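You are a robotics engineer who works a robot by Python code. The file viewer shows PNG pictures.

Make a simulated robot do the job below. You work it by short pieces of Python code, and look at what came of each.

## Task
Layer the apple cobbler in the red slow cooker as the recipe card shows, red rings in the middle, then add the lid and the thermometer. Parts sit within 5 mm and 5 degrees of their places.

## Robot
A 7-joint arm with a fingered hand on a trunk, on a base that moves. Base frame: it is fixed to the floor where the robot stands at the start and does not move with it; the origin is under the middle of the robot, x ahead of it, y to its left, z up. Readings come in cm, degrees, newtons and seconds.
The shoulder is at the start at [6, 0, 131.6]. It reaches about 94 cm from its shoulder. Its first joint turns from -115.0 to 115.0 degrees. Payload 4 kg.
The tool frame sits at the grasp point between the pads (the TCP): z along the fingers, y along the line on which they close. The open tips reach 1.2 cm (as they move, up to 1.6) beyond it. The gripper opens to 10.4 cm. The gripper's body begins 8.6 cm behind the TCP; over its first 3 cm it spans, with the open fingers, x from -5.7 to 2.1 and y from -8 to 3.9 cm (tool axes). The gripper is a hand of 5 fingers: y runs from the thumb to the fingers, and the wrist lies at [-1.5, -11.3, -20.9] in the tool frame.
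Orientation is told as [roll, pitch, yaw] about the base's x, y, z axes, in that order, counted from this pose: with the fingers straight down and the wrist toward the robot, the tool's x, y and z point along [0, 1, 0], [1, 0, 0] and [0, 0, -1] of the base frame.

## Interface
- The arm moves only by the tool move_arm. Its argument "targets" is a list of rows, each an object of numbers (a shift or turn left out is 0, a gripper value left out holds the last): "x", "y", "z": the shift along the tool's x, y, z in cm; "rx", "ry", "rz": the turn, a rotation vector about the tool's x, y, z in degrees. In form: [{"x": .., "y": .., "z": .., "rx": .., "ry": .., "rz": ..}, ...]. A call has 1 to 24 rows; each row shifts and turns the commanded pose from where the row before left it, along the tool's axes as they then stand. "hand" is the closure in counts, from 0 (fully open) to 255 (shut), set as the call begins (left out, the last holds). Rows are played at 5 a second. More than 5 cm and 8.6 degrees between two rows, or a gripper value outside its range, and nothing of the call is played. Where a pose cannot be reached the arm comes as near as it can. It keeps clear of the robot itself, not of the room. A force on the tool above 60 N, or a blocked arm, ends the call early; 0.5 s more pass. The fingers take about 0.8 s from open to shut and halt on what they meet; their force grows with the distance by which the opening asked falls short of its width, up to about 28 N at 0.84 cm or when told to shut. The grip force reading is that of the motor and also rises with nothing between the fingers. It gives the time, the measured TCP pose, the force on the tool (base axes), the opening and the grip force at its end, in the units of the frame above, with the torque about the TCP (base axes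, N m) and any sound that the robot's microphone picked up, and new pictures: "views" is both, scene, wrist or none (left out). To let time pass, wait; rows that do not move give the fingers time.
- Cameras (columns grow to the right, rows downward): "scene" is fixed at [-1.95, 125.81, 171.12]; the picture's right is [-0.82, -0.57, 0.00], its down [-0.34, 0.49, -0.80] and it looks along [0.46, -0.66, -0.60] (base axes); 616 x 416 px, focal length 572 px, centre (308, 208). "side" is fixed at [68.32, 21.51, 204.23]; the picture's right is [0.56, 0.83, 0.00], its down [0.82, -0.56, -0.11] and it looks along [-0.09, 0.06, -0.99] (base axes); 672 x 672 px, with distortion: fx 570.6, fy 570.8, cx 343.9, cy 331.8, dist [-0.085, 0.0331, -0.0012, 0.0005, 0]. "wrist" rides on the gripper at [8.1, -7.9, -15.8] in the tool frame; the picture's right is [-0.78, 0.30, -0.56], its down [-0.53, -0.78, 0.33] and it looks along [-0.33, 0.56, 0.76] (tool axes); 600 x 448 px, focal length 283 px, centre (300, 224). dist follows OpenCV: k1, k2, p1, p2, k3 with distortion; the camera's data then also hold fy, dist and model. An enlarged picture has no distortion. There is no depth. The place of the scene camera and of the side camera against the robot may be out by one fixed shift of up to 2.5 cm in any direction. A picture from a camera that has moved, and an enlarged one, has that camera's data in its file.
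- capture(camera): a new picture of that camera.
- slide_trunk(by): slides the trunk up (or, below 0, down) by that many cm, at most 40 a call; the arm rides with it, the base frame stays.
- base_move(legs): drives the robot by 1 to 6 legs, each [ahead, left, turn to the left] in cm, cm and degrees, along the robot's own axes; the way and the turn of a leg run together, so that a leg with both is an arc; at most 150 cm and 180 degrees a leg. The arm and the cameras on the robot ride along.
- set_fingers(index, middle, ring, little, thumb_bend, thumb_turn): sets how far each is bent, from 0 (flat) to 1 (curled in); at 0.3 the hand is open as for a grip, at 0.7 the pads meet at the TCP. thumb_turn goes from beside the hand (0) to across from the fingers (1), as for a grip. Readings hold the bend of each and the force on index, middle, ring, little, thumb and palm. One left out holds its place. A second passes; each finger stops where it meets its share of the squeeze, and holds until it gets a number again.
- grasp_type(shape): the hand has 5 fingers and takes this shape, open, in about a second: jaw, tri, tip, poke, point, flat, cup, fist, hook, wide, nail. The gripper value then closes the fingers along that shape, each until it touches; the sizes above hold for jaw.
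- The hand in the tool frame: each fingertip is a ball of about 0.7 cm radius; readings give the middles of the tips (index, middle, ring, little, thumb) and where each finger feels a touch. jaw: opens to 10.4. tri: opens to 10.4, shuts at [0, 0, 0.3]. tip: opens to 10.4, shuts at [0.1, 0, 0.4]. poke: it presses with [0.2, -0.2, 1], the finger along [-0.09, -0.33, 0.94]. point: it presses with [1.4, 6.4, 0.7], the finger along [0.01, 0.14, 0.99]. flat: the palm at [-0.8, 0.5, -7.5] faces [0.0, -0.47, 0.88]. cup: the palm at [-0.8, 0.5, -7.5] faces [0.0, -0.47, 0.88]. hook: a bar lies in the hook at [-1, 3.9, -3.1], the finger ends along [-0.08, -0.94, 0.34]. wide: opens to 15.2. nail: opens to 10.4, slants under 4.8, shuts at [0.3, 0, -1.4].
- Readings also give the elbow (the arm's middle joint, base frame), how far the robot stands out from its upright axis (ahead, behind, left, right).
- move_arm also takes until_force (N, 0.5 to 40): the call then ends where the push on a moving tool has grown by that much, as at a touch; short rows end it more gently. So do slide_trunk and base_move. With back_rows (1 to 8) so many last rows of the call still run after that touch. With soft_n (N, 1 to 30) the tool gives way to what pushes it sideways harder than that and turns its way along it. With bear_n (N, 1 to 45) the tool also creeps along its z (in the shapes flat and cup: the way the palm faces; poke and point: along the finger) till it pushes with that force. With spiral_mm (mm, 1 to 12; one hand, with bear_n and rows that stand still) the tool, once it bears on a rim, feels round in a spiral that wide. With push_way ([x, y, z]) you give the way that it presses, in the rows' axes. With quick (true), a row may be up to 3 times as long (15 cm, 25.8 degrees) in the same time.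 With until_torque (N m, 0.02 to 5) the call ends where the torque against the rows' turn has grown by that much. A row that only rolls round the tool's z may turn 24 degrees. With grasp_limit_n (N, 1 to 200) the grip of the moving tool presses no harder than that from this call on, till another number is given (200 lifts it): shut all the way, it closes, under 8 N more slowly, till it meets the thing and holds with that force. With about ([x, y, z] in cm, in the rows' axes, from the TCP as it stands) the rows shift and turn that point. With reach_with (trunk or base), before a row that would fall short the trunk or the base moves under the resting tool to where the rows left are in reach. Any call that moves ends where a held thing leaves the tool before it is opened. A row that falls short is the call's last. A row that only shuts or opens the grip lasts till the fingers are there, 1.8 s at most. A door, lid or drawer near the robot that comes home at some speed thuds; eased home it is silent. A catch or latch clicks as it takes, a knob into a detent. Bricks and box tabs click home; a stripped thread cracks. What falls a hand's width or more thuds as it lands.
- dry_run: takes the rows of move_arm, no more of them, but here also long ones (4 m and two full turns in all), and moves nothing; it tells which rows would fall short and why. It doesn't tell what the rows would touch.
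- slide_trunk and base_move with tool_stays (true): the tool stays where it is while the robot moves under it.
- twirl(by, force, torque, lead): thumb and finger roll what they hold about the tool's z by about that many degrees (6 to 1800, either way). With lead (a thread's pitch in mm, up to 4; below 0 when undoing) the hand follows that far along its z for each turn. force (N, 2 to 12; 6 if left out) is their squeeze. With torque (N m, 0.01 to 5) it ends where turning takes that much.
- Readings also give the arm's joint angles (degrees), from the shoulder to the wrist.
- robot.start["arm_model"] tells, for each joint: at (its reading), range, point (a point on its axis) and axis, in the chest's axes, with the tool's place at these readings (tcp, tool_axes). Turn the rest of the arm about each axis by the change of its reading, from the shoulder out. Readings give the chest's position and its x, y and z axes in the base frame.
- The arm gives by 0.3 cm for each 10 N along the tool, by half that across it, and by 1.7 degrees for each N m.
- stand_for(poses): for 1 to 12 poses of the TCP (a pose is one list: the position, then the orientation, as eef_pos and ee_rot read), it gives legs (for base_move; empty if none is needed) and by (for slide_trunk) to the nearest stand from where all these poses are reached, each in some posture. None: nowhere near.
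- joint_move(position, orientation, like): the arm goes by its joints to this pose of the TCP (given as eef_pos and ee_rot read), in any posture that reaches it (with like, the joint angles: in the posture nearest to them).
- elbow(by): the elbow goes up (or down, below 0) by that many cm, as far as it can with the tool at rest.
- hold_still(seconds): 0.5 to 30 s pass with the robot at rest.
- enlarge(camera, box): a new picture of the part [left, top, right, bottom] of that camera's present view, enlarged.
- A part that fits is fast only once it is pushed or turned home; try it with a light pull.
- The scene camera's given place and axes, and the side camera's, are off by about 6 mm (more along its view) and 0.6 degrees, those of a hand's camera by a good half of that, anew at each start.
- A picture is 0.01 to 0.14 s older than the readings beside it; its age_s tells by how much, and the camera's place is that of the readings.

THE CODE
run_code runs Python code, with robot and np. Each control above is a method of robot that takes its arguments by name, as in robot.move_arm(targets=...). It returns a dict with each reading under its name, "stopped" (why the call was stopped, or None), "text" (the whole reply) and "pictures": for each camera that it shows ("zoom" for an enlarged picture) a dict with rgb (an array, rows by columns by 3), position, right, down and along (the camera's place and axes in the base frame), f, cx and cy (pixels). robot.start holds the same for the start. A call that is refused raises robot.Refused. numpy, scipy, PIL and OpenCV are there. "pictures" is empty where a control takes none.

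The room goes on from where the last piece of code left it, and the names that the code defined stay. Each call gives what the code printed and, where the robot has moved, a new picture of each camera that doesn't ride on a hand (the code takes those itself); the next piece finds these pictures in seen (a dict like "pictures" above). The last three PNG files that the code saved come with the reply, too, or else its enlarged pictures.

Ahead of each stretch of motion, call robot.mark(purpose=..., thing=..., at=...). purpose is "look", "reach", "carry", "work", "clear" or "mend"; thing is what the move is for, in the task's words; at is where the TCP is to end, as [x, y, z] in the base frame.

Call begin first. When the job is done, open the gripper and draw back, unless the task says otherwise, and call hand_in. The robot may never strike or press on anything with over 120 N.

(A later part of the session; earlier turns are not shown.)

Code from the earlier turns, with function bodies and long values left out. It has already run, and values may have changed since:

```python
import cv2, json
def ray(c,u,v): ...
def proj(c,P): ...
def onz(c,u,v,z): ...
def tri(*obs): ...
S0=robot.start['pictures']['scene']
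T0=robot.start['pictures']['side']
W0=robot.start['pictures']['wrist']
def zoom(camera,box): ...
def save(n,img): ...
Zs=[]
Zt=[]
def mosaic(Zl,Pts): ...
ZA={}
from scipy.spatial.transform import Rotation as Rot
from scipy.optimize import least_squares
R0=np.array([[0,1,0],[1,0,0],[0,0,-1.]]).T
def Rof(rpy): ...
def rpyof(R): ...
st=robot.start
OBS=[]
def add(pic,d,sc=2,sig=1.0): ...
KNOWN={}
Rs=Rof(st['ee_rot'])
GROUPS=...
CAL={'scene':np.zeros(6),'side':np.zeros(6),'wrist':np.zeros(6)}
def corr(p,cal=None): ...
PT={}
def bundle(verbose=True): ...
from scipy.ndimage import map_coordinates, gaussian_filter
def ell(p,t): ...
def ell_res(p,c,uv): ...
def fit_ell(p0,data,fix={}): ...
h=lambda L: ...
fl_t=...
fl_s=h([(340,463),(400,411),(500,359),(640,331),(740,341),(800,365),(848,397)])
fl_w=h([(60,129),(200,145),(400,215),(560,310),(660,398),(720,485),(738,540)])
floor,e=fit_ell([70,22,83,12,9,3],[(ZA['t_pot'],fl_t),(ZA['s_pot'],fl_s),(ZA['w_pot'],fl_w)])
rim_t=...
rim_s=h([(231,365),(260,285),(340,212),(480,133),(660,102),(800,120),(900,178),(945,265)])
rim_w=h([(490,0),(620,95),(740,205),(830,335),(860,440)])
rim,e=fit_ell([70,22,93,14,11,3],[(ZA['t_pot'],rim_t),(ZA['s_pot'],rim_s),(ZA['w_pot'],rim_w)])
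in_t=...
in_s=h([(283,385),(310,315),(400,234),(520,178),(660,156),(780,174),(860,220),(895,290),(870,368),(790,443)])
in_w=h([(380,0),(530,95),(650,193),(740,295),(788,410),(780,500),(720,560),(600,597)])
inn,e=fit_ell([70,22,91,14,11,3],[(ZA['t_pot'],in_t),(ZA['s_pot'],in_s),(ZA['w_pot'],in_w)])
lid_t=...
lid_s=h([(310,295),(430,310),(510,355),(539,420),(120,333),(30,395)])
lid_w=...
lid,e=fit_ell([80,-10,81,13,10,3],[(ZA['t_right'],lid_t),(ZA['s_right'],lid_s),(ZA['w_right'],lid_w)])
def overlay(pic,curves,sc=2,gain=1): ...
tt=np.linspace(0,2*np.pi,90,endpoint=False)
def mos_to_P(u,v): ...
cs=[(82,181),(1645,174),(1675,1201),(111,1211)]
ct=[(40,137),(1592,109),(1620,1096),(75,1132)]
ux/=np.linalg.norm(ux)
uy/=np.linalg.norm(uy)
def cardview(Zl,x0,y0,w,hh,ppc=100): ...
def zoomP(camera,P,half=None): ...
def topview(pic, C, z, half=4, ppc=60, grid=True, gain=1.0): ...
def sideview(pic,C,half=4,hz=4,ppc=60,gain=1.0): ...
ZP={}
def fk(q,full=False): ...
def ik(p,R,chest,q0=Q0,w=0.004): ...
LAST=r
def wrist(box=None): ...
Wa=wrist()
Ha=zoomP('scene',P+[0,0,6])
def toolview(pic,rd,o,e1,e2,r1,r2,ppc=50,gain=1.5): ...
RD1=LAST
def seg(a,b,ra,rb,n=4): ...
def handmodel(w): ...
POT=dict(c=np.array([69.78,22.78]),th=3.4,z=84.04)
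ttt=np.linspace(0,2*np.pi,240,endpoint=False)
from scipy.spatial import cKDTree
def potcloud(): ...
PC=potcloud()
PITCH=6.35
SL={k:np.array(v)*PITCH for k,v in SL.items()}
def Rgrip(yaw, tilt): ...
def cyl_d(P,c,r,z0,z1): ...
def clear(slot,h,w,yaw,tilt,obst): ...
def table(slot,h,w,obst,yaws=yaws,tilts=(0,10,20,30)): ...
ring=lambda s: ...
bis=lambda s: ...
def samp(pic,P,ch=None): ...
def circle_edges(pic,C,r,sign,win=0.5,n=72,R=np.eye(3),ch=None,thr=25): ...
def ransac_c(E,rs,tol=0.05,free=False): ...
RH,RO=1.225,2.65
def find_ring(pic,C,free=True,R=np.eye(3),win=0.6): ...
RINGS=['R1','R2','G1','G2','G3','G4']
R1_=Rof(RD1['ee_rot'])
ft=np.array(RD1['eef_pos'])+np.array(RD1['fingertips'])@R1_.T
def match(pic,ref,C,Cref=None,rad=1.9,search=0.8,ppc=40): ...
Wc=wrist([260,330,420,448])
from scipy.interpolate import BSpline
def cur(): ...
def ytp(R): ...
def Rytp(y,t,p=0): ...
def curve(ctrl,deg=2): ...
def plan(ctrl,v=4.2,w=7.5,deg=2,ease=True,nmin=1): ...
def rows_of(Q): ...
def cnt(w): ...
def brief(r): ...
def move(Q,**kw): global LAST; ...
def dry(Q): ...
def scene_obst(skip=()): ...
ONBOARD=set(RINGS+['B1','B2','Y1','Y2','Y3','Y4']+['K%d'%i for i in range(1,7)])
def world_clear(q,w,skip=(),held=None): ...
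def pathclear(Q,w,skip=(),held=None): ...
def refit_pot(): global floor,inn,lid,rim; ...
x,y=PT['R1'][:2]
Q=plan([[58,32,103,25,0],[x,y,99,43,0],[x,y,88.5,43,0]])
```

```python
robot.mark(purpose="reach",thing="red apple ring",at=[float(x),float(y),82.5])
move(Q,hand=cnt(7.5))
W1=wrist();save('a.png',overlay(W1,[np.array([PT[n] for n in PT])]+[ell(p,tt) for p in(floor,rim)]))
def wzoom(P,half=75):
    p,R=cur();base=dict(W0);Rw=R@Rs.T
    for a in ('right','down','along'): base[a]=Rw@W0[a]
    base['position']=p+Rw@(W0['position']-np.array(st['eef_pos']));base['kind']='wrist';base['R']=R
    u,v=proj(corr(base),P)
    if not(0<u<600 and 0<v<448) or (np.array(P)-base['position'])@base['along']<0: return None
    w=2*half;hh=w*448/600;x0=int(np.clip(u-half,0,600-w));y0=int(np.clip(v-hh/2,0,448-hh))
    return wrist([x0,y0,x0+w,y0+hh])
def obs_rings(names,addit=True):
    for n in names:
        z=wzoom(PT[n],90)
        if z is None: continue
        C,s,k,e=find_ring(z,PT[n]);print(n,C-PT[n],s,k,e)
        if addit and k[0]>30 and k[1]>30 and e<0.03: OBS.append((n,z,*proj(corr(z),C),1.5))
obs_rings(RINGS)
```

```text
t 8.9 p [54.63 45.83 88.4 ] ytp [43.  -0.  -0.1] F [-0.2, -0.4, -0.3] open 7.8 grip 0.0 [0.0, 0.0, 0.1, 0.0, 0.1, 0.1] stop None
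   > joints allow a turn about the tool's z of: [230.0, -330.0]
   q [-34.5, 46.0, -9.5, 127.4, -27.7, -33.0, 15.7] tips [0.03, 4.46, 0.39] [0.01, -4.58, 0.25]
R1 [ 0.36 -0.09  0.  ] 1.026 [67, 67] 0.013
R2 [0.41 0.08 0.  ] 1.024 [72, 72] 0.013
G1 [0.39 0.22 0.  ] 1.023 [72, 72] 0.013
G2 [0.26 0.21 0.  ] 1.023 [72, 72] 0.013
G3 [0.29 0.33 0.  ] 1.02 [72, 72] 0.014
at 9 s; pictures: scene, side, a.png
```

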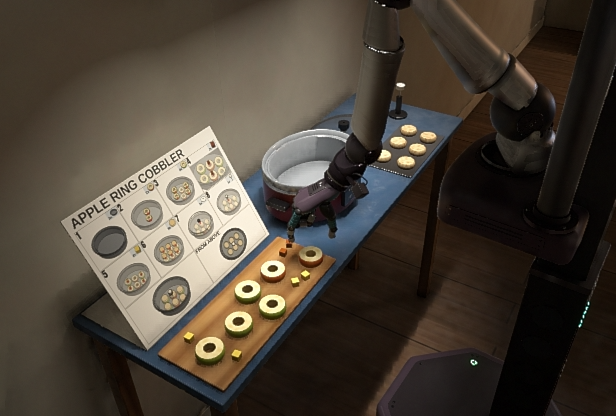

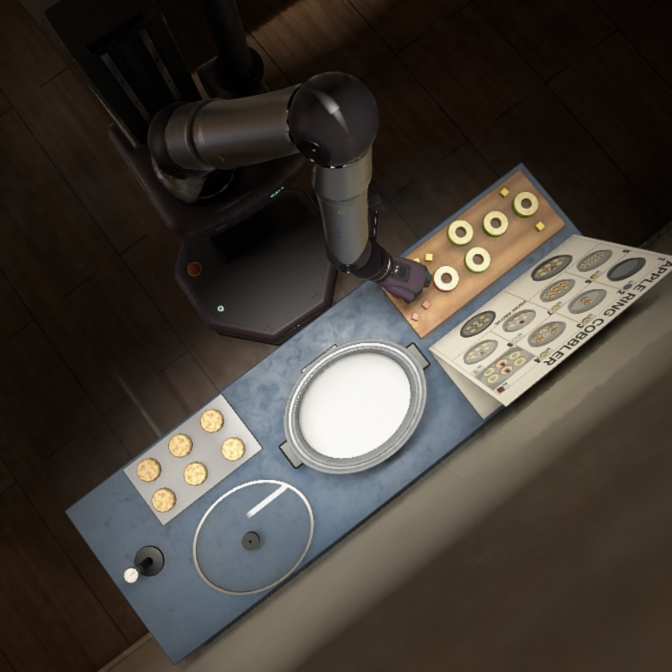

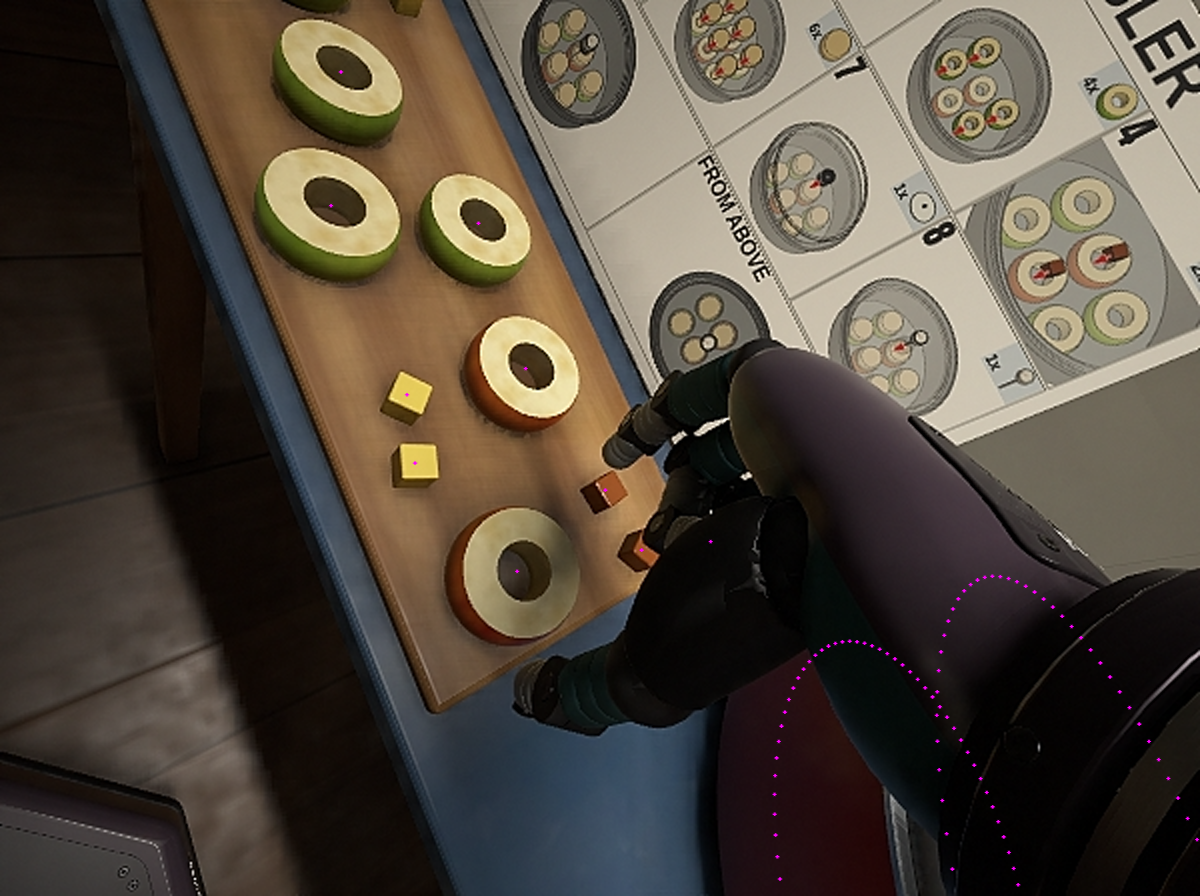

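```python
VIEW={}
def vkey(p): return tuple(np.round(p['tcp'],2))
def corr(p,cal=None,view=None):
    cal=CAL if cal is None else cal
    k=p['kind'];x=cal[k];c=dict(p)
    dR=Rot.from_rotvec(np.radians(x[3:6])).as_matrix()
    if k=='wrist':
        R=p['R'];dR=R@dR@R.T;pos=np.array(p['position'])+R@x[:3]
        if view is not None and vkey(p) in view:
            v=view[vkey(p)];d2=Rot.from_rotvec(np.radians(v[3:])).as_matrix();dR=d2@dR;pos=p['tcp']+v[:3]+d2@(pos-p['tcp'])
        c['position']=pos
    else: c['position']=np.array(p['position'])+x[:3]
    for a in ('right','down','along'): c[a]=dR@np.array(p[a])
    return c
EXTRA=[]
def bundle(verbose=1):
    names=sorted({o[0] for o in OBS if o[0] not in KNOWN})
    for n in names:
        if n not in PT: PT[n]=tri(*[(corr(o[1]),o[2],o[3]) for o in OBS if o[0]==n])[0]
    pics={}
    for o in OBS: pics.setdefault(id(o[1]),[o[1],[]])[1].append(o)
    vs=sorted({vkey(p) for p,_ in pics.values() if p['kind']=='wrist'});o0=21+6*len(vs)
    # all pictures of one camera pose share axes: reduce to normalised coordinates
    G={}
    for p,os in pics.values():
        key=(p['kind'],vkey(p) if p['kind']=='wrist' else 0);g=G.setdefault(key,[p,[],[],[]])
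        for o in os:
            d=ray(p,o[2],o[3])[1];A=np.array([p['right'],p['down'],p['along']]);d=np.linalg.solve(A.T,d)
            g[1].append(o[0]);g[2].append(d[:2]/d[2]);g[3].append(o[4]/p['f'])
    def un(x):
        cal={'scene':x[0:6],'side':x[6:12],'wrist':x[12:18]};P=dict(KNOWN);P.update({n:x[o0+3*i:o0+3+3*i] for i,n in enumerate(names)})
        return cal,x[18:21],{v:x[21+6*i:27+6*i] for i,v in enumerate(vs)},P
    def res(x,det=False):
        cal,sh,V,P=un(x);r=[];dd=[]
        for key,(p,ns,xy,sg) in G.items():
            c=corr(p,cal,V);d=(np.array([P[n] for n in ns])-c['position'])@np.array([c['right'],c['down'],c['along']]).T
            e=(d[:,:2]/d[:,2:]-np.array(xy))/np.array(sg)[:,None];r.append(e.ravel())
            if det: dd+=[(n,key[0],np.round(ee,1)) for n,ee in zip(ns,e)]
        for k in('scene','side'): r+=[(cal[k][:3]-sh)/0.6,cal[k][3:]/0.5]
        r+=[sh/1.5,cal['wrist'][:3]/0.3,cal['wrist'][3:]/0.35,x[21:o0]/np.tile([.05,.05,.05,.06,.06,.06],len(vs))]
        for g in GROUPS:
            z=np.array([P[n][2] for n in g if n in P]);r.append((z-z.mean())/0.02)
        for f in EXTRA: r.append(np.atleast_1d(f(P)))
        return dd if det else np.concatenate(r)
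    x0=np.concatenate([CAL['scene'],CAL['side'],CAL['wrist'],np.zeros(3)]+[VIEW.get(v,np.zeros(6)) for v in vs]+[PT[n] for n in names])
    s=least_squares(res,x0,loss='soft_l1',f_scale=2,max_nfev=25)
    cal,sh,V,P=un(s.x);CAL.update(cal);VIEW.update(V);PT.update({n:P[n] for n in names})
    sd=np.sqrt(np.diag(np.linalg.inv(s.jac.T@s.jac)))
    for k in cal: print(k,np.round(cal[k],2))
    print('wrist sd',sd[12:18],'cost',round(s.cost,1),len(s.fun))
    if verbose:
        for v in vs: print(' view',np.array(v),V[v])
        for i,n in enumerate(names):
            if n in ('R1','R2','G4','B1','Y1','K1','K6','knob','dial','tb1'): print(n,np.round(P[n],2),np.round(sd[o0+3*i:o0+3+3*i],2))
        print([d for d in res(s.x,True) if np.abs(d[2]).max()>2.2])
bundle()
def planeview(pic,C,e1,e2,half,ppc):
    n=int(2*half*ppc);g=(np.arange(n)+0.5)/ppc-half;a,b=np.meshgrid(g,g);P=np.array(C)+a[...,None]*e1+b[...,None]*e2
    uv=proj(corr(pic),P.reshape(-1,3)).reshape(n,n,2).astype(np.float32)-0.5
    return cv2.remap(pic['rgb'],uv[...,0],uv[...,1],cv2.INTER_CUBIC)
def pmatch(pic,C,ref,Cref,e1,e2,rad=1.2,search=1.0,ppc=40,blur=2.0):
    A=cv2.GaussianBlur(planeview(ref,Cref,e1,e2,rad,ppc).astype(np.float32).mean(2),(0,0),blur);B=cv2.GaussianBlur(planeview(pic,C,e1,e2,rad+search,ppc).astype(np.float32).mean(2),(0,0),blur)
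    S=cv2.matchTemplate(B,A,cv2.TM_CCOEFF_NORMED);j,i=np.unravel_index(S.argmax(),S.shape);o=(S.shape[0]-1)/2
    if not(0<i<S.shape[1]-1 and 0<j<S.shape[0]-1): return C,0
    pk=lambda a,b,c:0.5*(a-c)/(a-2*b+c)
    return np.array(C)+e1*(i+pk(*S[j,i-1:i+2])-o)/ppc+e2*(j+pk(*S[j-1:j+2,i])-o)/ppc,round(float(S.max()),2)
FC=np.array([tri((corr(S0),*proj(S0,mos_to_P(*a_))),(corr(T0),*proj(T0,mos_to_P(*b_))))[0] for a_,b_ in zip(cs,ct)])
def bestpic(L,P):
    m=[]
    for z in L:
        u,v=proj(corr(z),P);hh,w=z['rgb'].shape[:2];m.append(min(u,v,w-u,hh-v))
    return L[int(np.argmax(m))]
CARDREF={}
for i,(a_,b_) in enumerate([(21.5,18),(26,18),(30.8,9.6),(20.8,9.6),(38.5,9.5),(30.8,1),(20.8,1),(38,1),(10.5,21),(10.8,9.6),(10.8,1),(30,22),(1,9.6),(27,13)]):
    P=FC[0]+ux*a_*1.01+uy*b_*1.01;n='c%d'%i
    zs=bestpic(Zs,P);zt=bestpic(Zt,P)
    C,s=pmatch(zt,P,zs,P,ux,uy,search=0.6)
    if s<0.85: print(n,'skip',s);continue
    OBS.append((n,zs,*proj(corr(zs),P),0.8));OBS.append((n,zt,*proj(corr(zt),C),0.8));PT[n]=P;CARDREF[n]=(zs,proj(corr(zs),P))
def obs_card():
    for n,(zs,uv) in CARDREF.items():
        z=wzoom(PT[n],60)
        if z is None: continue
        o,d=ray(corr(zs),*uv);Pr=o+d*((PT[n]-o)@d)
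        C,s=pmatch(z,PT[n],zs,Pr,ux,uy,search=0.7)
        if s>0.88: OBS.append((n,z,*proj(corr(z),C),2.0));print(n,C-PT[n],s)
obs_card();bundle();refit_pot()
obs_rings(['R1','R2'],False)
```

```text
scene [-0.34  1.61 -1.86  0.16 -0.71  0.12]
side [ 0.01  0.66 -0.61 -0.06  0.41 -0.22]
wrist [ 0.03 -0.03 -0.11 -0.05 -0.2   0.21]
wrist sd [0.12 0.12 0.13 0.17 0.15 0.15] cost 18.8 235
 view [ 46.57  -9.15 115.78] [ 0.01  0.03  0.01  0.04 -0.01  0.01]
 view [54.63 45.83 88.4 ] [-0.02 -0.   -0.05 -0.    0.01 -0.02]
 view [ 61.25  15.02 103.69] [ 0.01 -0.04  0.04 -0.05 -0.    0.01]
B1 [61.95 44.51 82.53] [0.15 0.11 0.16]
G4 [55.36 79.29 83.05] [0.18 0.15 0.15]
K1 [55.66 -3.88 82.44] [0.12 0.13 0.14]
K6 [ 63.77 -21.6   82.44] [0.15 0.17 0.14]
R1 [54.79 45.89 83.06] [0.13 0.09 0.14]
R2 [58.97 54.74 83.05] [0.15 0.1  0.14]
Y1 [52.36 51.51 82.63] [0.14 0.12 0.16]
dial [ 72.66 -31.68  91.09] [0.17 0.21 0.17]
knob [ 80.91 -10.44  84.41] [0.18 0.17 0.19]
tb1 [ 53.73 -41.72  80.18] [0.18 0.24 0.17]
[]
c0 [0.06 0.08 0.1 ] 1.0
c1 [0.06 0.07 0.12] 0.99
c2 [0.1  0.12 0.18] 0.99
c3 [0.08 0.17 0.16] 1.0
c4 [0.11 0.07 0.19] 0.99
c5 [0.14 0.19 0.26] 1.0
c8 [0.04 0.09 0.07] 0.99
c13 [0.08 0.1  0.15] 0.99
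scene [-0.45  1.48 -2.08  0.15 -0.85  0.14]
side [-0.58  0.94 -0.58 -0.16  0.12 -0.18]
wrist [-0.02  0.01 -0.14 -0.06 -0.06  0.22]
wrist sd [0.1  0.11 0.12 0.15 0.12 0.14] cost 22.2 307
 view [ 46.57  -9.15 115.78] [ 0.    0.03  0.01  0.03 -0.02  0.01]
 view [54.63 45.83 88.4 ] [-0.03  0.   -0.07  0.01  0.04 -0.03]
 view [ 61.25  15.02 103.69] [ 0.01 -0.05  0.06 -0.08 -0.    0.01]
B1 [61.94 44.54 82.63] [0.15 0.11 0.15]
G4 [55.36 79.26 83.13] [0.17 0.14 0.14]
K1 [55.7  -3.83 82.48] [0.12 0.12 0.14]
K6 [ 63.8  -21.53  82.48] [0.15 0.16 0.14]
R1 [54.79 45.92 83.14] [0.13 0.09 0.13]
R2 [58.96 54.75 83.13] [0.14 0.1  0.13]
Y1 [52.37 51.53 82.71] [0.14 0.11 0.15]
dial [ 72.67 -31.63  91.13] [0.17 0.2  0.17]
knob [ 80.93 -10.39  84.49] [0.17 0.17 0.17]
tb1 [ 53.8  -41.64  80.27] [0.17 0.22 0.16]
[]
floor [70.04 23.08 83.86 12.51  9.92  3.78] 0.06298016418407877
rim [70.07 23.07 92.71 14.96 11.73  3.81] 0.12565122594894462
inner [70.06 23.04 91.5  12.85 10.22  3.34] 0.14410272601379445
lid [ 80.87 -10.38  80.7   13.81  10.95   3.66] 0.1099283524810313
{'c': array([70.06, 23.06]), 'th': 3.4, 'z': np.float64(83.8588758242035)}
R1 [ 0.08 -0.02  0.  ] 1.009 [70, 66] 0.014
R2 [0.09 0.02 0.  ] 1.007 [72, 72] 0.012
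at 9 s; pictures: 108_zoom.png, 109_zoom.png, 110_zoom.png
```

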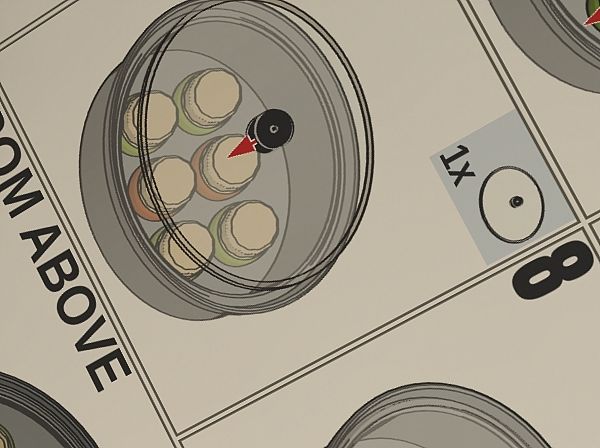

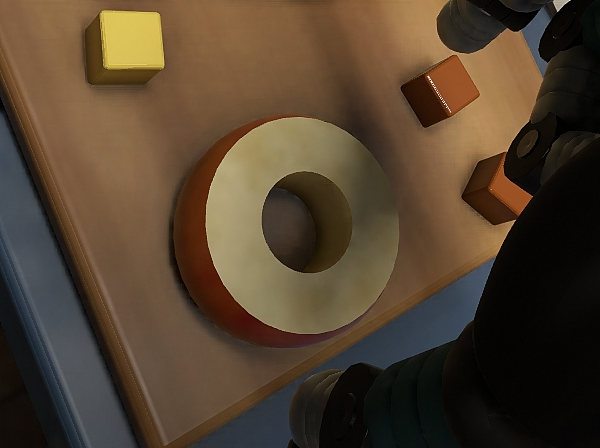

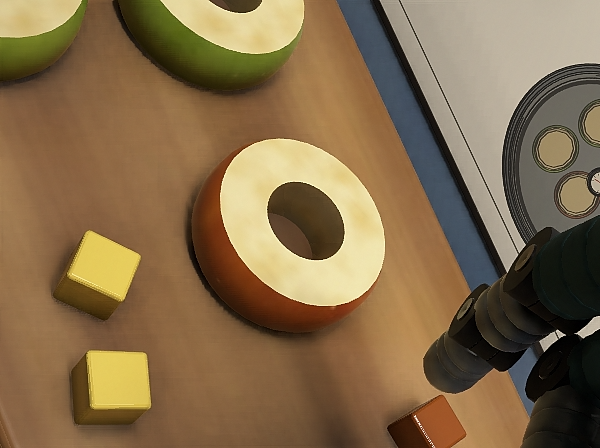

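```python
x,y=54.82,45.91
robot.mark(purpose="reach",thing="red apple ring",at=[x,y,82.55])
move(plan([[x,y,85,43,0],[x,y,82.55,43,0]],v=2.5))
def grip(force): return move([dict(x=0)],hand=255,grasp_limit_n=force)
r=grip(8)
print(r['text'])
z=wzoom(PT['R1'],90);print(find_ring(z,PT['R1']))
save('a.png',cv2.resize(np.clip(z['rgb']*1.4,0,255).astype(np.uint8),None,fx=2,fy=2))
z2=zoomP('scene',PT['R1']+[0,0,3]);save('b.png',cv2.resize(np.clip(z2['rgb']*1.4,0,255).astype(np.uint8),None,fx=2,fy=2))
```

```text
t 10.3 p [54.83 45.97 82.56] ytp [43.  -0.  -0.1] F [0.4, -0.2, -0.6] open 7.8 grip 0.1 [0.0, 0.0, 0.0, 0.0, 0.0, 0.0] stop None
   > joints allow a turn about the tool's z of: [60.0, -330.0]
   q [-35.3, 57.7, -9.7, 122.5, -23.0, -39.5, 12.8] tips [0.03, 4.46, 0.39] [0.01, -4.58, 0.25]
t 12.0 p [54.84 45.97 82.54] ytp [43.  -0.  -0.1] F [-0.6, -0.9, -0.4] open 5.23 grip 8.3 [5.8, 0.0, 0.0, 0.0, 6.0, 0.0] stop None
   > mean force: [-0.17, -0.11, 0.18]
   > touch: [[-0.17, 2.63, 0.38], -, -, -, [0.01, -3.06, 0.3]]
   > joints allow a turn about the tool's z of: [60.0, -330.0]
   q [-35.3, 57.8, -9.7, 122.5, -22.9, -39.5, 12.8] tips [-0.05, 3.19, 0.34] [-0.07, -3.62, 0.26]
t: 12.0
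eef_pos: [54.84, 45.97, 82.54]
ee_rot: [0.0, -0.1, 43.0]
wrist_force: [-0.6, -0.9, -0.4]
mean force: [-0.17, -0.11, 0.18]
moment: [-0.01, 0.03, -0.01]
opening: 5.23
finger_force: 8.3
shape: tip
bend: [0.5, 0.95, 0.97, 0.98, 0.49, 1.0]
finger forces: [5.8, 0.0, 0.0, 0.0, 6.0, 0.0]
fingertips: [[-0.05, 3.19, 0.34], [-0.88, -0.4, -5.09], [-2.47, -0.77, -5.99], [-3.61, -0.82, -6.5], [-0.07, -3.62, 0.26]]
touch: [[-0.17, 2.63, 0.38], -, -, -, [0.01, -3.06, 0.3]]
joint angles: [-35.3, 57.8, -9.7, 122.5, -22.9, -39.5, 12.8]
elbow: [45.01, 41.45, 138.24]
joints allow a turn about the tool's z of: [60.0, -330.0]
trunk travel left (down, up): [-77.6, 21.4]
robot x, y, heading: [14.64, 24.1, -0.1]
stands out: [46.0, 27.6, 27.6, 27.6]
chest position: [14.77, 24.49, 119.52]
chest axes: [[1.0, -0.0014, -0.0014], [0.0014, 1.0, -0.0015], [0.0014, 0.0015, 1.0]]
(array([54.98, 45.67, 83.14]), np.float64(1.014), [43, 44], np.float64(0.016))
at 12 s; pictures: scene, side, a.png, b.png
```

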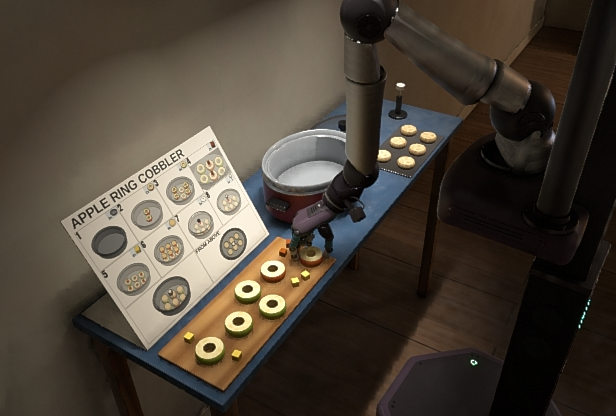

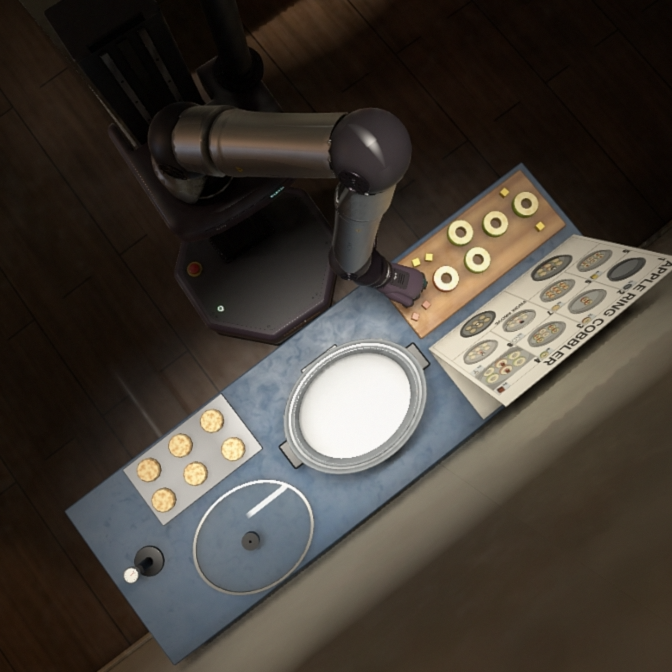

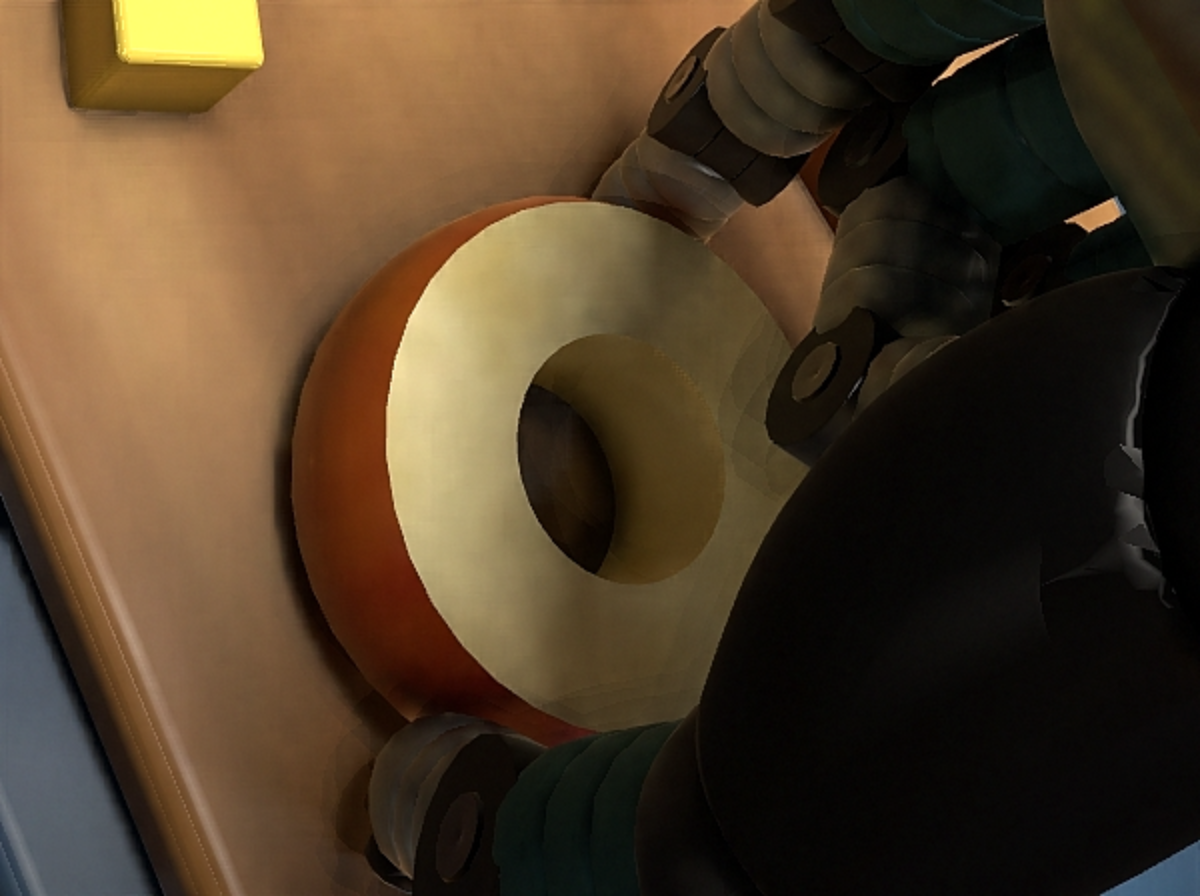

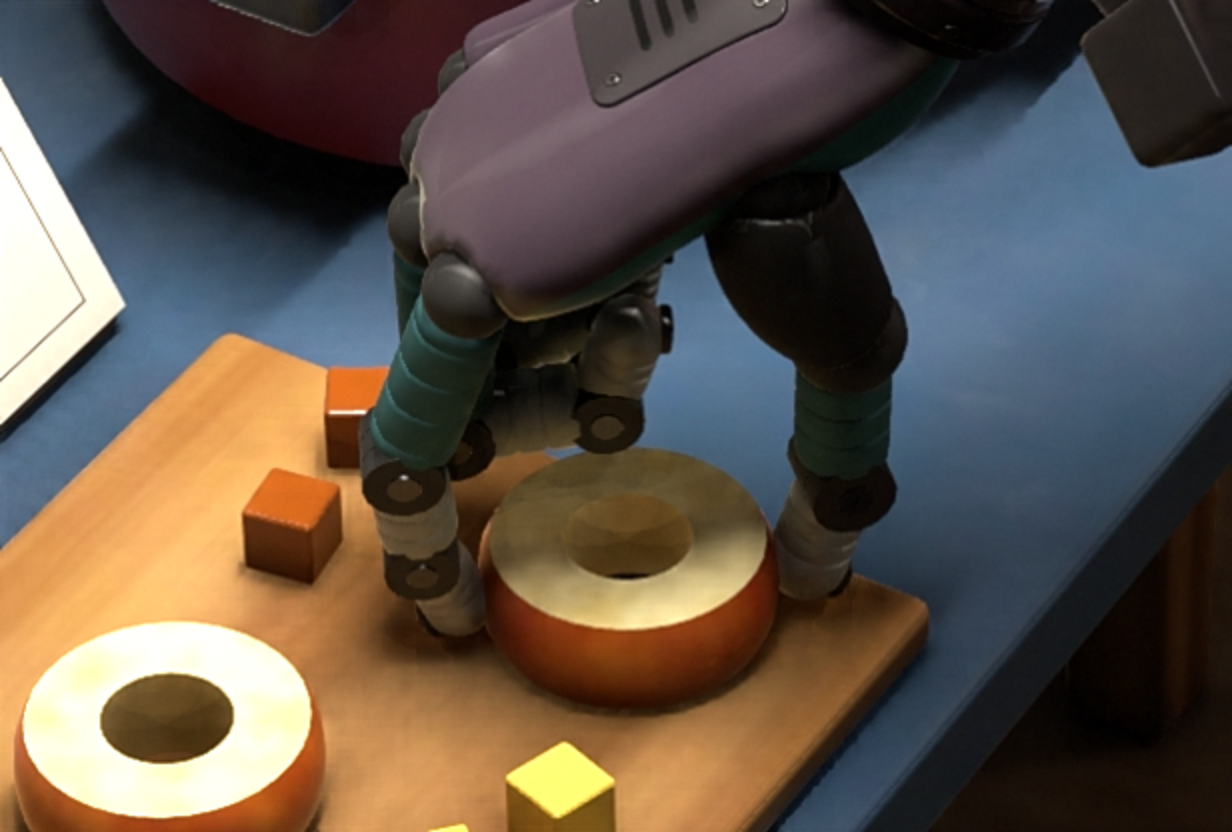

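```python
RH,RO=1.235,2.671
PITCH=6.4
SL={k:np.array(v)*PITCH for k,v in dict(RF=(.5,0),RN=(-.5,0),FL=(.5,1),NL=(-.5,1),FR=(.5,-1),NR=(-.5,-1)).items()}
POT['th']=3.5
def slot(s):
    a=np.radians(POT['th']);return POT['c']+np.array([[np.cos(a),-np.sin(a)],[np.sin(a),np.cos(a)]])@SL[s]
def ring3d(C0,R=np.eye(3),show=None):
    # centre of the ring's top face from the wrist camera; distance from its known size
    z=wzoom(C0,80);C=np.array(C0,float);o=corr(z)['position']
    for i in range(2):
        C,s,k,e=find_ring(z,C,R=R,win=0.6 if i==0 else 0.3);C=o+(C-o)/s
    if show: save(show,cv2.resize(np.clip(z['rgb']*1.3,0,255).astype(np.uint8),None,fx=1.5,fy=1.5))
    return C,k,e
p,R=cur();C,k,e=ring3d(PT['R1']);OFF=R.T@(C-p);print('ring top in tool frame',OFF,k,e)
ONBOARD.discard('R1')
def carry_to(sxy,yaw,tilt,off,zstop,ztop=101):
    p,R=cur();y0=ytp(R);tgt=np.array([*sxy,0])-Rytp(yaw,tilt)@off;x,y=tgt[:2]
    ym=(y0[0]+yaw)/2
    return [[p[0],p[1],p[2]+7,y0[0],y0[1]],[p[0]*.85+x*.15,p[1]*.85+y*.15,ztop,y0[0]*.75+yaw*.25,y0[1]],[x,y,ztop+1,yaw,tilt],[x,y,zstop+4,yaw,tilt],[x,y,zstop,yaw,tilt]]
ctrl=carry_to(slot('RF'),43,0,OFF,87.3,100);Q=plan(ctrl);pathclear(Q[1:],5.7,held=2.9);dry(Q)
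robot.mark(purpose="carry",thing="red apple ring",at=[float(ctrl[-1][0]),float(ctrl[-1][1]),85.2])
move(Q)
p,R=cur();C,k,e=ring3d(p+R@OFF);print(C,'in tool',R.T@(C-p),k,e,'target',slot('RF'))
W2=wrist();save('a.png',overlay(W2,[ell(p_,tt) for p_ in(floor,rim,inn)],gain=1.2))
```

```text
ring top in tool frame [-0.26 -0.15 -0.71] [47, 44] 0.019
clear pot/card/parts [ 1.9 11.5  2.8]
14 every row is in reach
fingertips at the last pose, as now bent (base frame): [[75.5, 25.7, 87.0], [73.5, 22.6, 92.6], [74.3, 21.2, 93.4], [75.0, 20.4, 94.0], [70.5, 21.1, 87.2]]
t 15.9 p [73.18 23.49 86.99] ytp [43.   0.1  0.3] F [-0.1, 0.0, -0.2] open 5.12 grip 7.8 [7.2, 0.0, 0.1, 0.0, 7.5, 0.0] stop None
   > touch: [[-0.08, 2.69, 0.43], -, -, -, [0.01, -3.06, 0.3]]
   > joints allow a turn about the tool's z of: [10.0, -300.0]
   q [15.8, 56.8, 5.3, 94.7, -103.3, -26.3, 53.0] tips [0.04, 3.09, 0.46] [-0.07, -3.62, 0.26]
[73.25 23.38 87.54] in tool [-0.13 -0.03 -0.55] [49, 40] 0.013 target [73.25 23.26]
at 16 s; pictures: scene, side, a.png
```

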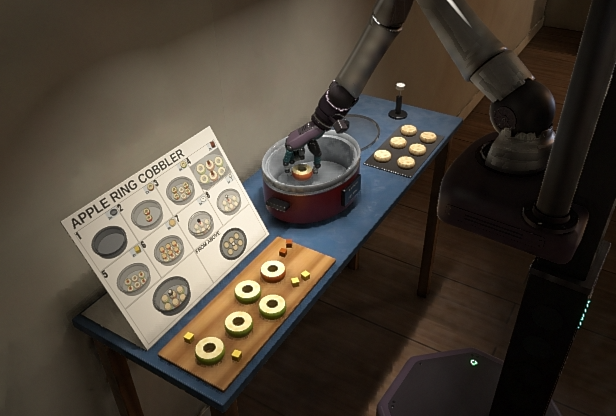

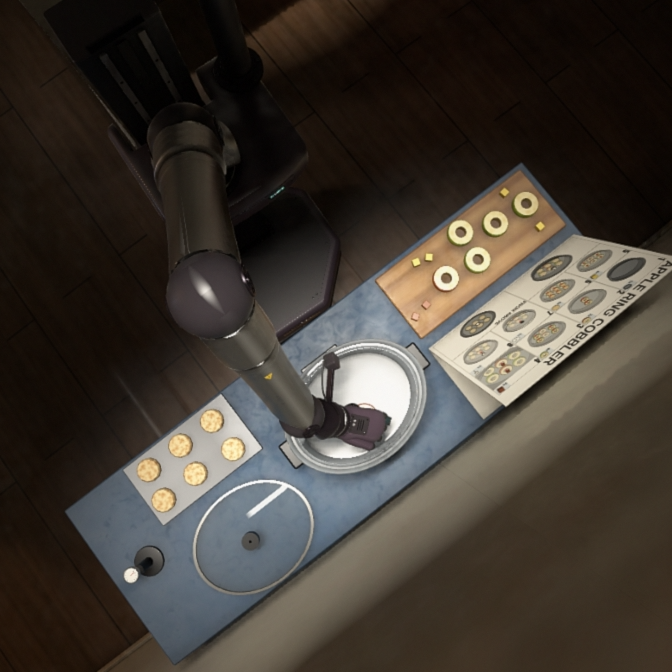

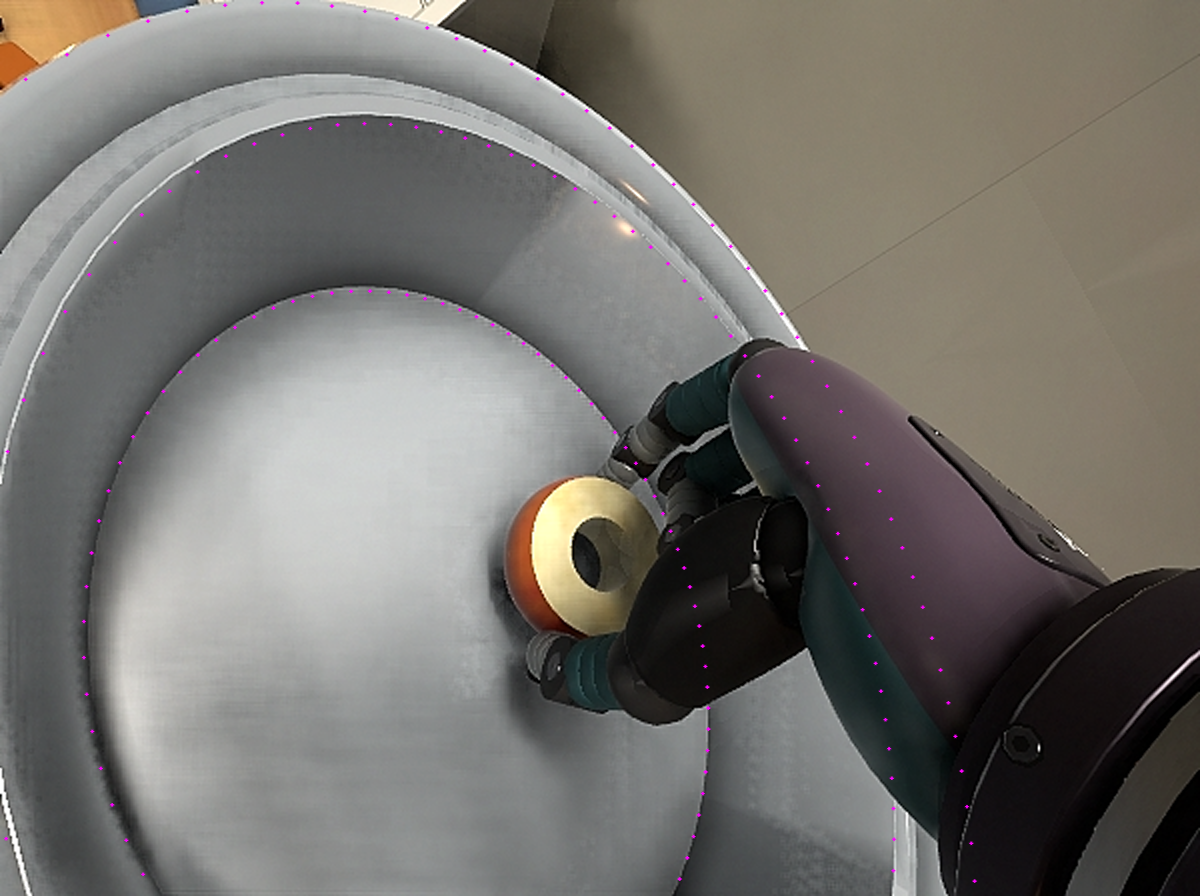

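```python
from scipy.ndimage import gaussian_filter1d
def ell_edges(pic,p,sign,win=0.45,n=180,thr=8):
    t=np.linspace(0,2*np.pi,n,endpoint=False);P=ell(p,t);T=ell(p,t+1e-3)-P;N=np.c_[T[:,1],-T[:,0],0*t];N/=np.linalg.norm(N,axis=1)[:,None]
    rr=np.arange(-win,win,0.01);g=samp(pic,P[:,None]+N[:,None]*rr[None,:,None])
    d=np.nan_to_num(gaussian_filter1d(g,4,axis=1,order=1)*sign*10);k=d.argmax(1);ok=(d.max(1)>thr)&(k>3)&(k<len(rr)-4)
    return t[ok],rr[k][ok],(P+N*rr[k][:,None])[ok],N[ok]
t_,d_,E_,N_=ell_edges(ZA['t_pot'],floor,-1)
B=np.c_[N_[:,0],N_[:,1],np.ones_like(t_),np.cos(2*t_),np.sin(2*t_),np.cos(4*t_)]
o=least_squares(lambda x:B@x-d_,np.zeros(6),loss='soft_l1',f_scale=0.02);print(len(t_),o.x,o.fun.std())
FSH=o.x.copy()
fl2,e=fit_ell(floor,[(ZA['t_pot'],proj(corr(ZA['t_pot']),E_))],fix={2:floor[2]});print(fl2,e)
def pot_from(pic,verbose=True):
    t,d,E,N=ell_edges(pic,fl2,-1);c=corr(pic)['position']
    def f(x):
        P=c+(E-c)*((fl2[2]+x[2]-c[2])/(E[:,2]-c[2]))[:,None]
        Q_=ell(fl2+[x[0],x[1],x[2],0,0,0],t);return ((P-Q_)*N).sum(1)-FSH[5]*np.cos(4*t)
    o=least_squares(f,np.zeros(3),loss='cauchy',f_scale=0.03)
    return fl2[:3]+o.x,int((np.abs(o.fun)<0.06).sum()),len(t)
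print('wrist',pot_from(W2),'earlier',pot_from(Wa))
zs=zoomP('scene',C);print('scene ring',find_ring(zs,C));zt=zoomP('side',C);print('side ring',find_ring(zt,C))
save('a.png',cv2.resize(zs['rgb'],None,fx=2,fy=2))
print(robot.capture(camera='wrist').keys())
```

```text
180 [ 0.03 -0.   -0.04 -0.06  0.03 -0.01] 0.0545614080568622
[70.07 23.08 83.86 12.54  9.82  3.19] 0.054935373481885985
wrist (array([70.06, 23.17, 83.95]), 94, 112) earlier (array([70.11, 23.15, 83.83]), 118, 169)
scene ring (array([73.23, 23.12, 87.54]), np.float64(0.996), [49, 37], np.float64(0.015))
side ring (array([73.16, 23.19, 87.54]), np.float64(1.012), [7, 20], np.float64(0.025))
dict_keys(['stopped', 'text', 'taken', 'pictures'])
at 16 s; pictures: a.png
```

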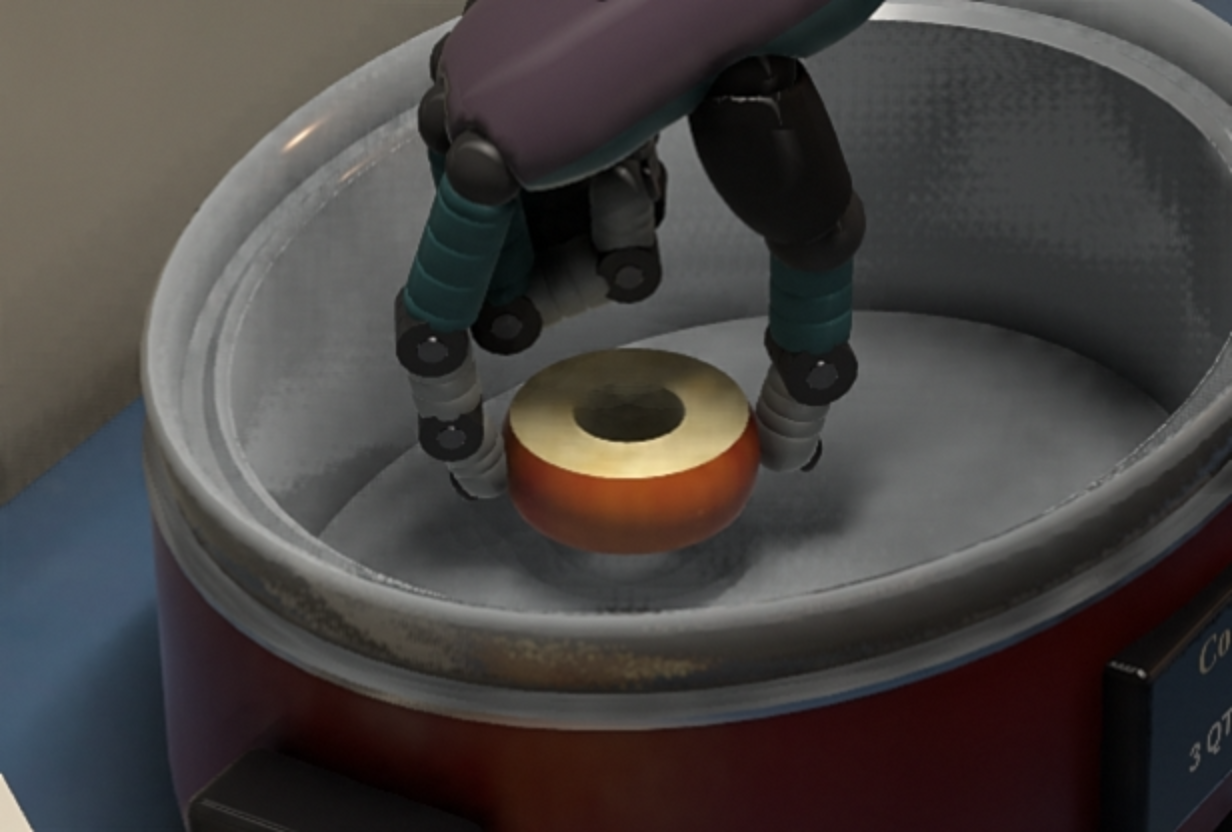

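```python
POT['th']=3.3;POT['c']=np.array([70.07,23.10])
p,R=cur()
def setdown(x,y,zc,yaw,tilt,f=2.5,over=0.4):
    p,R=cur();zs=[]
    z=p[2]
    while z-0.5>zc-over: z-=0.5 if z-zc>0.7 else 0.25; zs.append(z)
    zs.append(zc-over);n=len(zs);y0=ytp(R)
    Q=np.array([[*(p[:2]+(np.array([x,y])-p[:2])*min(1,(i+1)/2)),zz,*(y0+(np.array([yaw,tilt,0])-y0)*min(1,(i+1)/2))] for i,zz in enumerate(zs)])
    return move(Q,until_force=f)
r=setdown(p[0]+0.04,p[1],85.2,43,0)
p,R=cur();C,k,e=ring3d(p+R@OFF);print(C,'in tool',R.T@(C-p),k,e,'target',slot('RF'))
```

```text
t 17.4 p [73.11 23.46 85.33] ytp [43.   0.1  0.3] F [0.7, -0.7, -0.4] open 5.06 grip 8.1 [7.2, 0.1, 0.0, 0.0, 7.5, 0.0] stop None
   > touch: [[0.0, 2.68, 0.32], -, -, -, [-0.08, -3.07, 0.35]]
   > joints allow a turn about the tool's z of: [10.0, -300.0]
   q [16.5, 59.3, 6.3, 93.8, -101.3, -25.4, 49.9] tips [0.11, 3.13, 0.4] [-0.09, -3.56, 0.31]
[73.34 23.46 85.71] in tool [-0.16  0.17 -0.38] [50, 44] 0.016 target [73.26 23.28]
at 17 s; pictures: scene, side, 126_zoom.png
```

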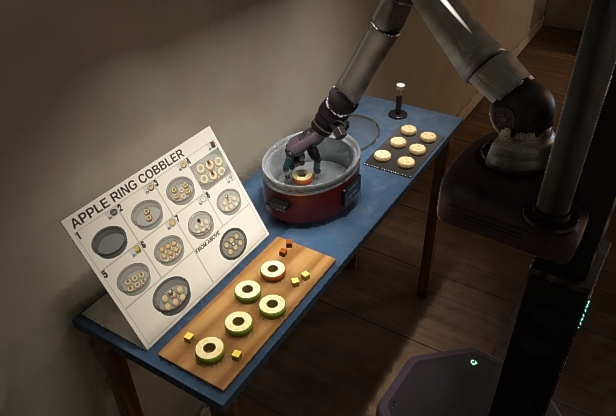

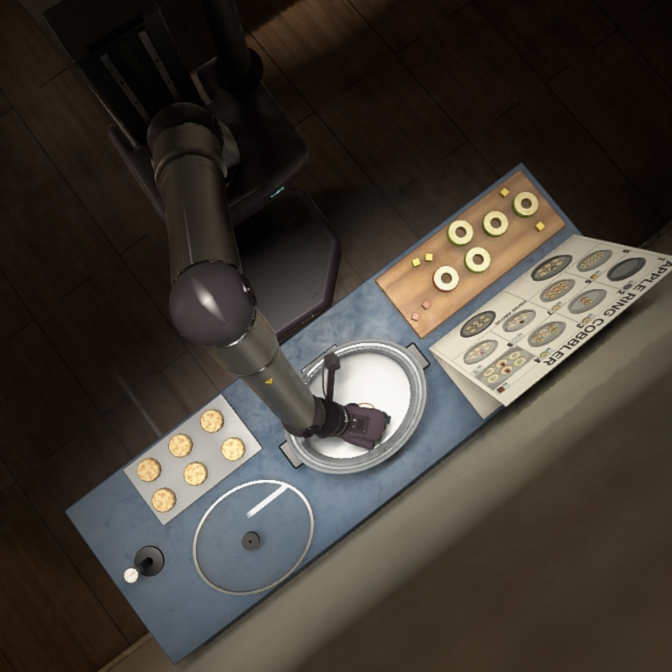

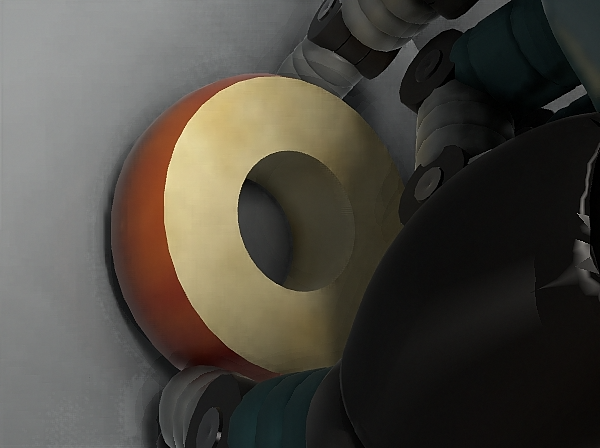

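```python
A0=np.array([W0['right'],W0['down'],W0['along']]).T
CAMR=Rs.T@A0;CAMP=Rs.T@(W0['position']-np.array(st['eef_pos']))
def pose_from(pic):
    A=np.array([pic['right'],pic['down'],pic['along']]).T;R=A@np.linalg.inv(CAMR);U,_,Vt=np.linalg.svd(R);R=U@Vt
    return np.array(pic['position'])-R@CAMP,R
for w_ in (Wa,W1,W2):
    p_,R_=pose_from(w_);print(w_['tcp'],p_,ytp(w_['R']),ytp(R_))
rr=robot.capture(camera='wrist');print(rr['text'],rr['taken']);p_,R_=pose_from(rr['pictures']['wrist']);print(p_,ytp(R_))
print(LAST['text'])
zs=zoomP('scene',C);print('scene ring',find_ring(zs,C));zt=zoomP('side',C);print('side ring',find_ring(zt,C))
save('a.png',cv2.resize(zs['rgb'],None,fx=2,fy=2))
```

```text
[ 61.25  15.02 103.69] [ 61.18  15.05 103.7 ] [-0.1 -0.   0.1] [-0.18 -0.1   0.13]
[54.63 45.83 88.4 ] [54.48 45.72 88.43] [43.  -0.  -0.1] [42.95 -0.08 -0.02]
[73.18 23.49 86.99] [73.09 23.56 86.99] [43.   0.1  0.3] [42.92  0.17  0.24]
taken 
[73.11 23.6  85.29] [42.94  0.05  0.17]
t: 17.4
eef_pos: [73.11, 23.46, 85.33]
ee_rot: [-0.1, 0.3, 43.0]
wrist_force: [0.7, -0.7, -0.4]
moment: [-0.02, 0.0, -0.01]
opening: 5.06
finger_force: 8.1
shape: tip
bend: [0.51, 1.0, 1.0, 1.0, 0.49, 1.0]
finger forces: [7.2, 0.1, 0.0, 0.0, 7.5, 0.0]
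fingertips: [[0.11, 3.13, 0.4], [-0.93, -0.23, -5.9], [-2.43, -0.47, -6.58], [-3.66, -0.45, -7.04], [-0.09, -3.56, 0.31]]
touch: [[0.0, 2.68, 0.32], -, -, -, [-0.08, -3.07, 0.35]]
joint angles: [16.5, 59.3, 6.3, 93.8, -101.3, -25.4, 49.9]
elbow: [49.51, 15.55, 137.34]
joints allow a turn about the tool's z of: [10.0, -300.0]
trunk travel left (down, up): [-77.6, 21.4]
robot x, y, heading: [14.64, 24.1, -0.1]
stands out: [64.4, 27.6, 27.6, 27.6]
chest position: [14.86, 24.16, 119.58]
chest axes: [[1.0, -0.0014, -0.002], [0.0014, 1.0, -0.0002], [0.002, 0.0002, 1.0]]
scene ring (array([73.36, 23.06, 85.71]), np.float64(0.996), [48, 38], np.float64(0.015))
side ring (array([73.16, 23.28, 85.71]), np.float64(1.014), [7, 21], np.float64(0.031))
at 17 s; pictures: a.png
```

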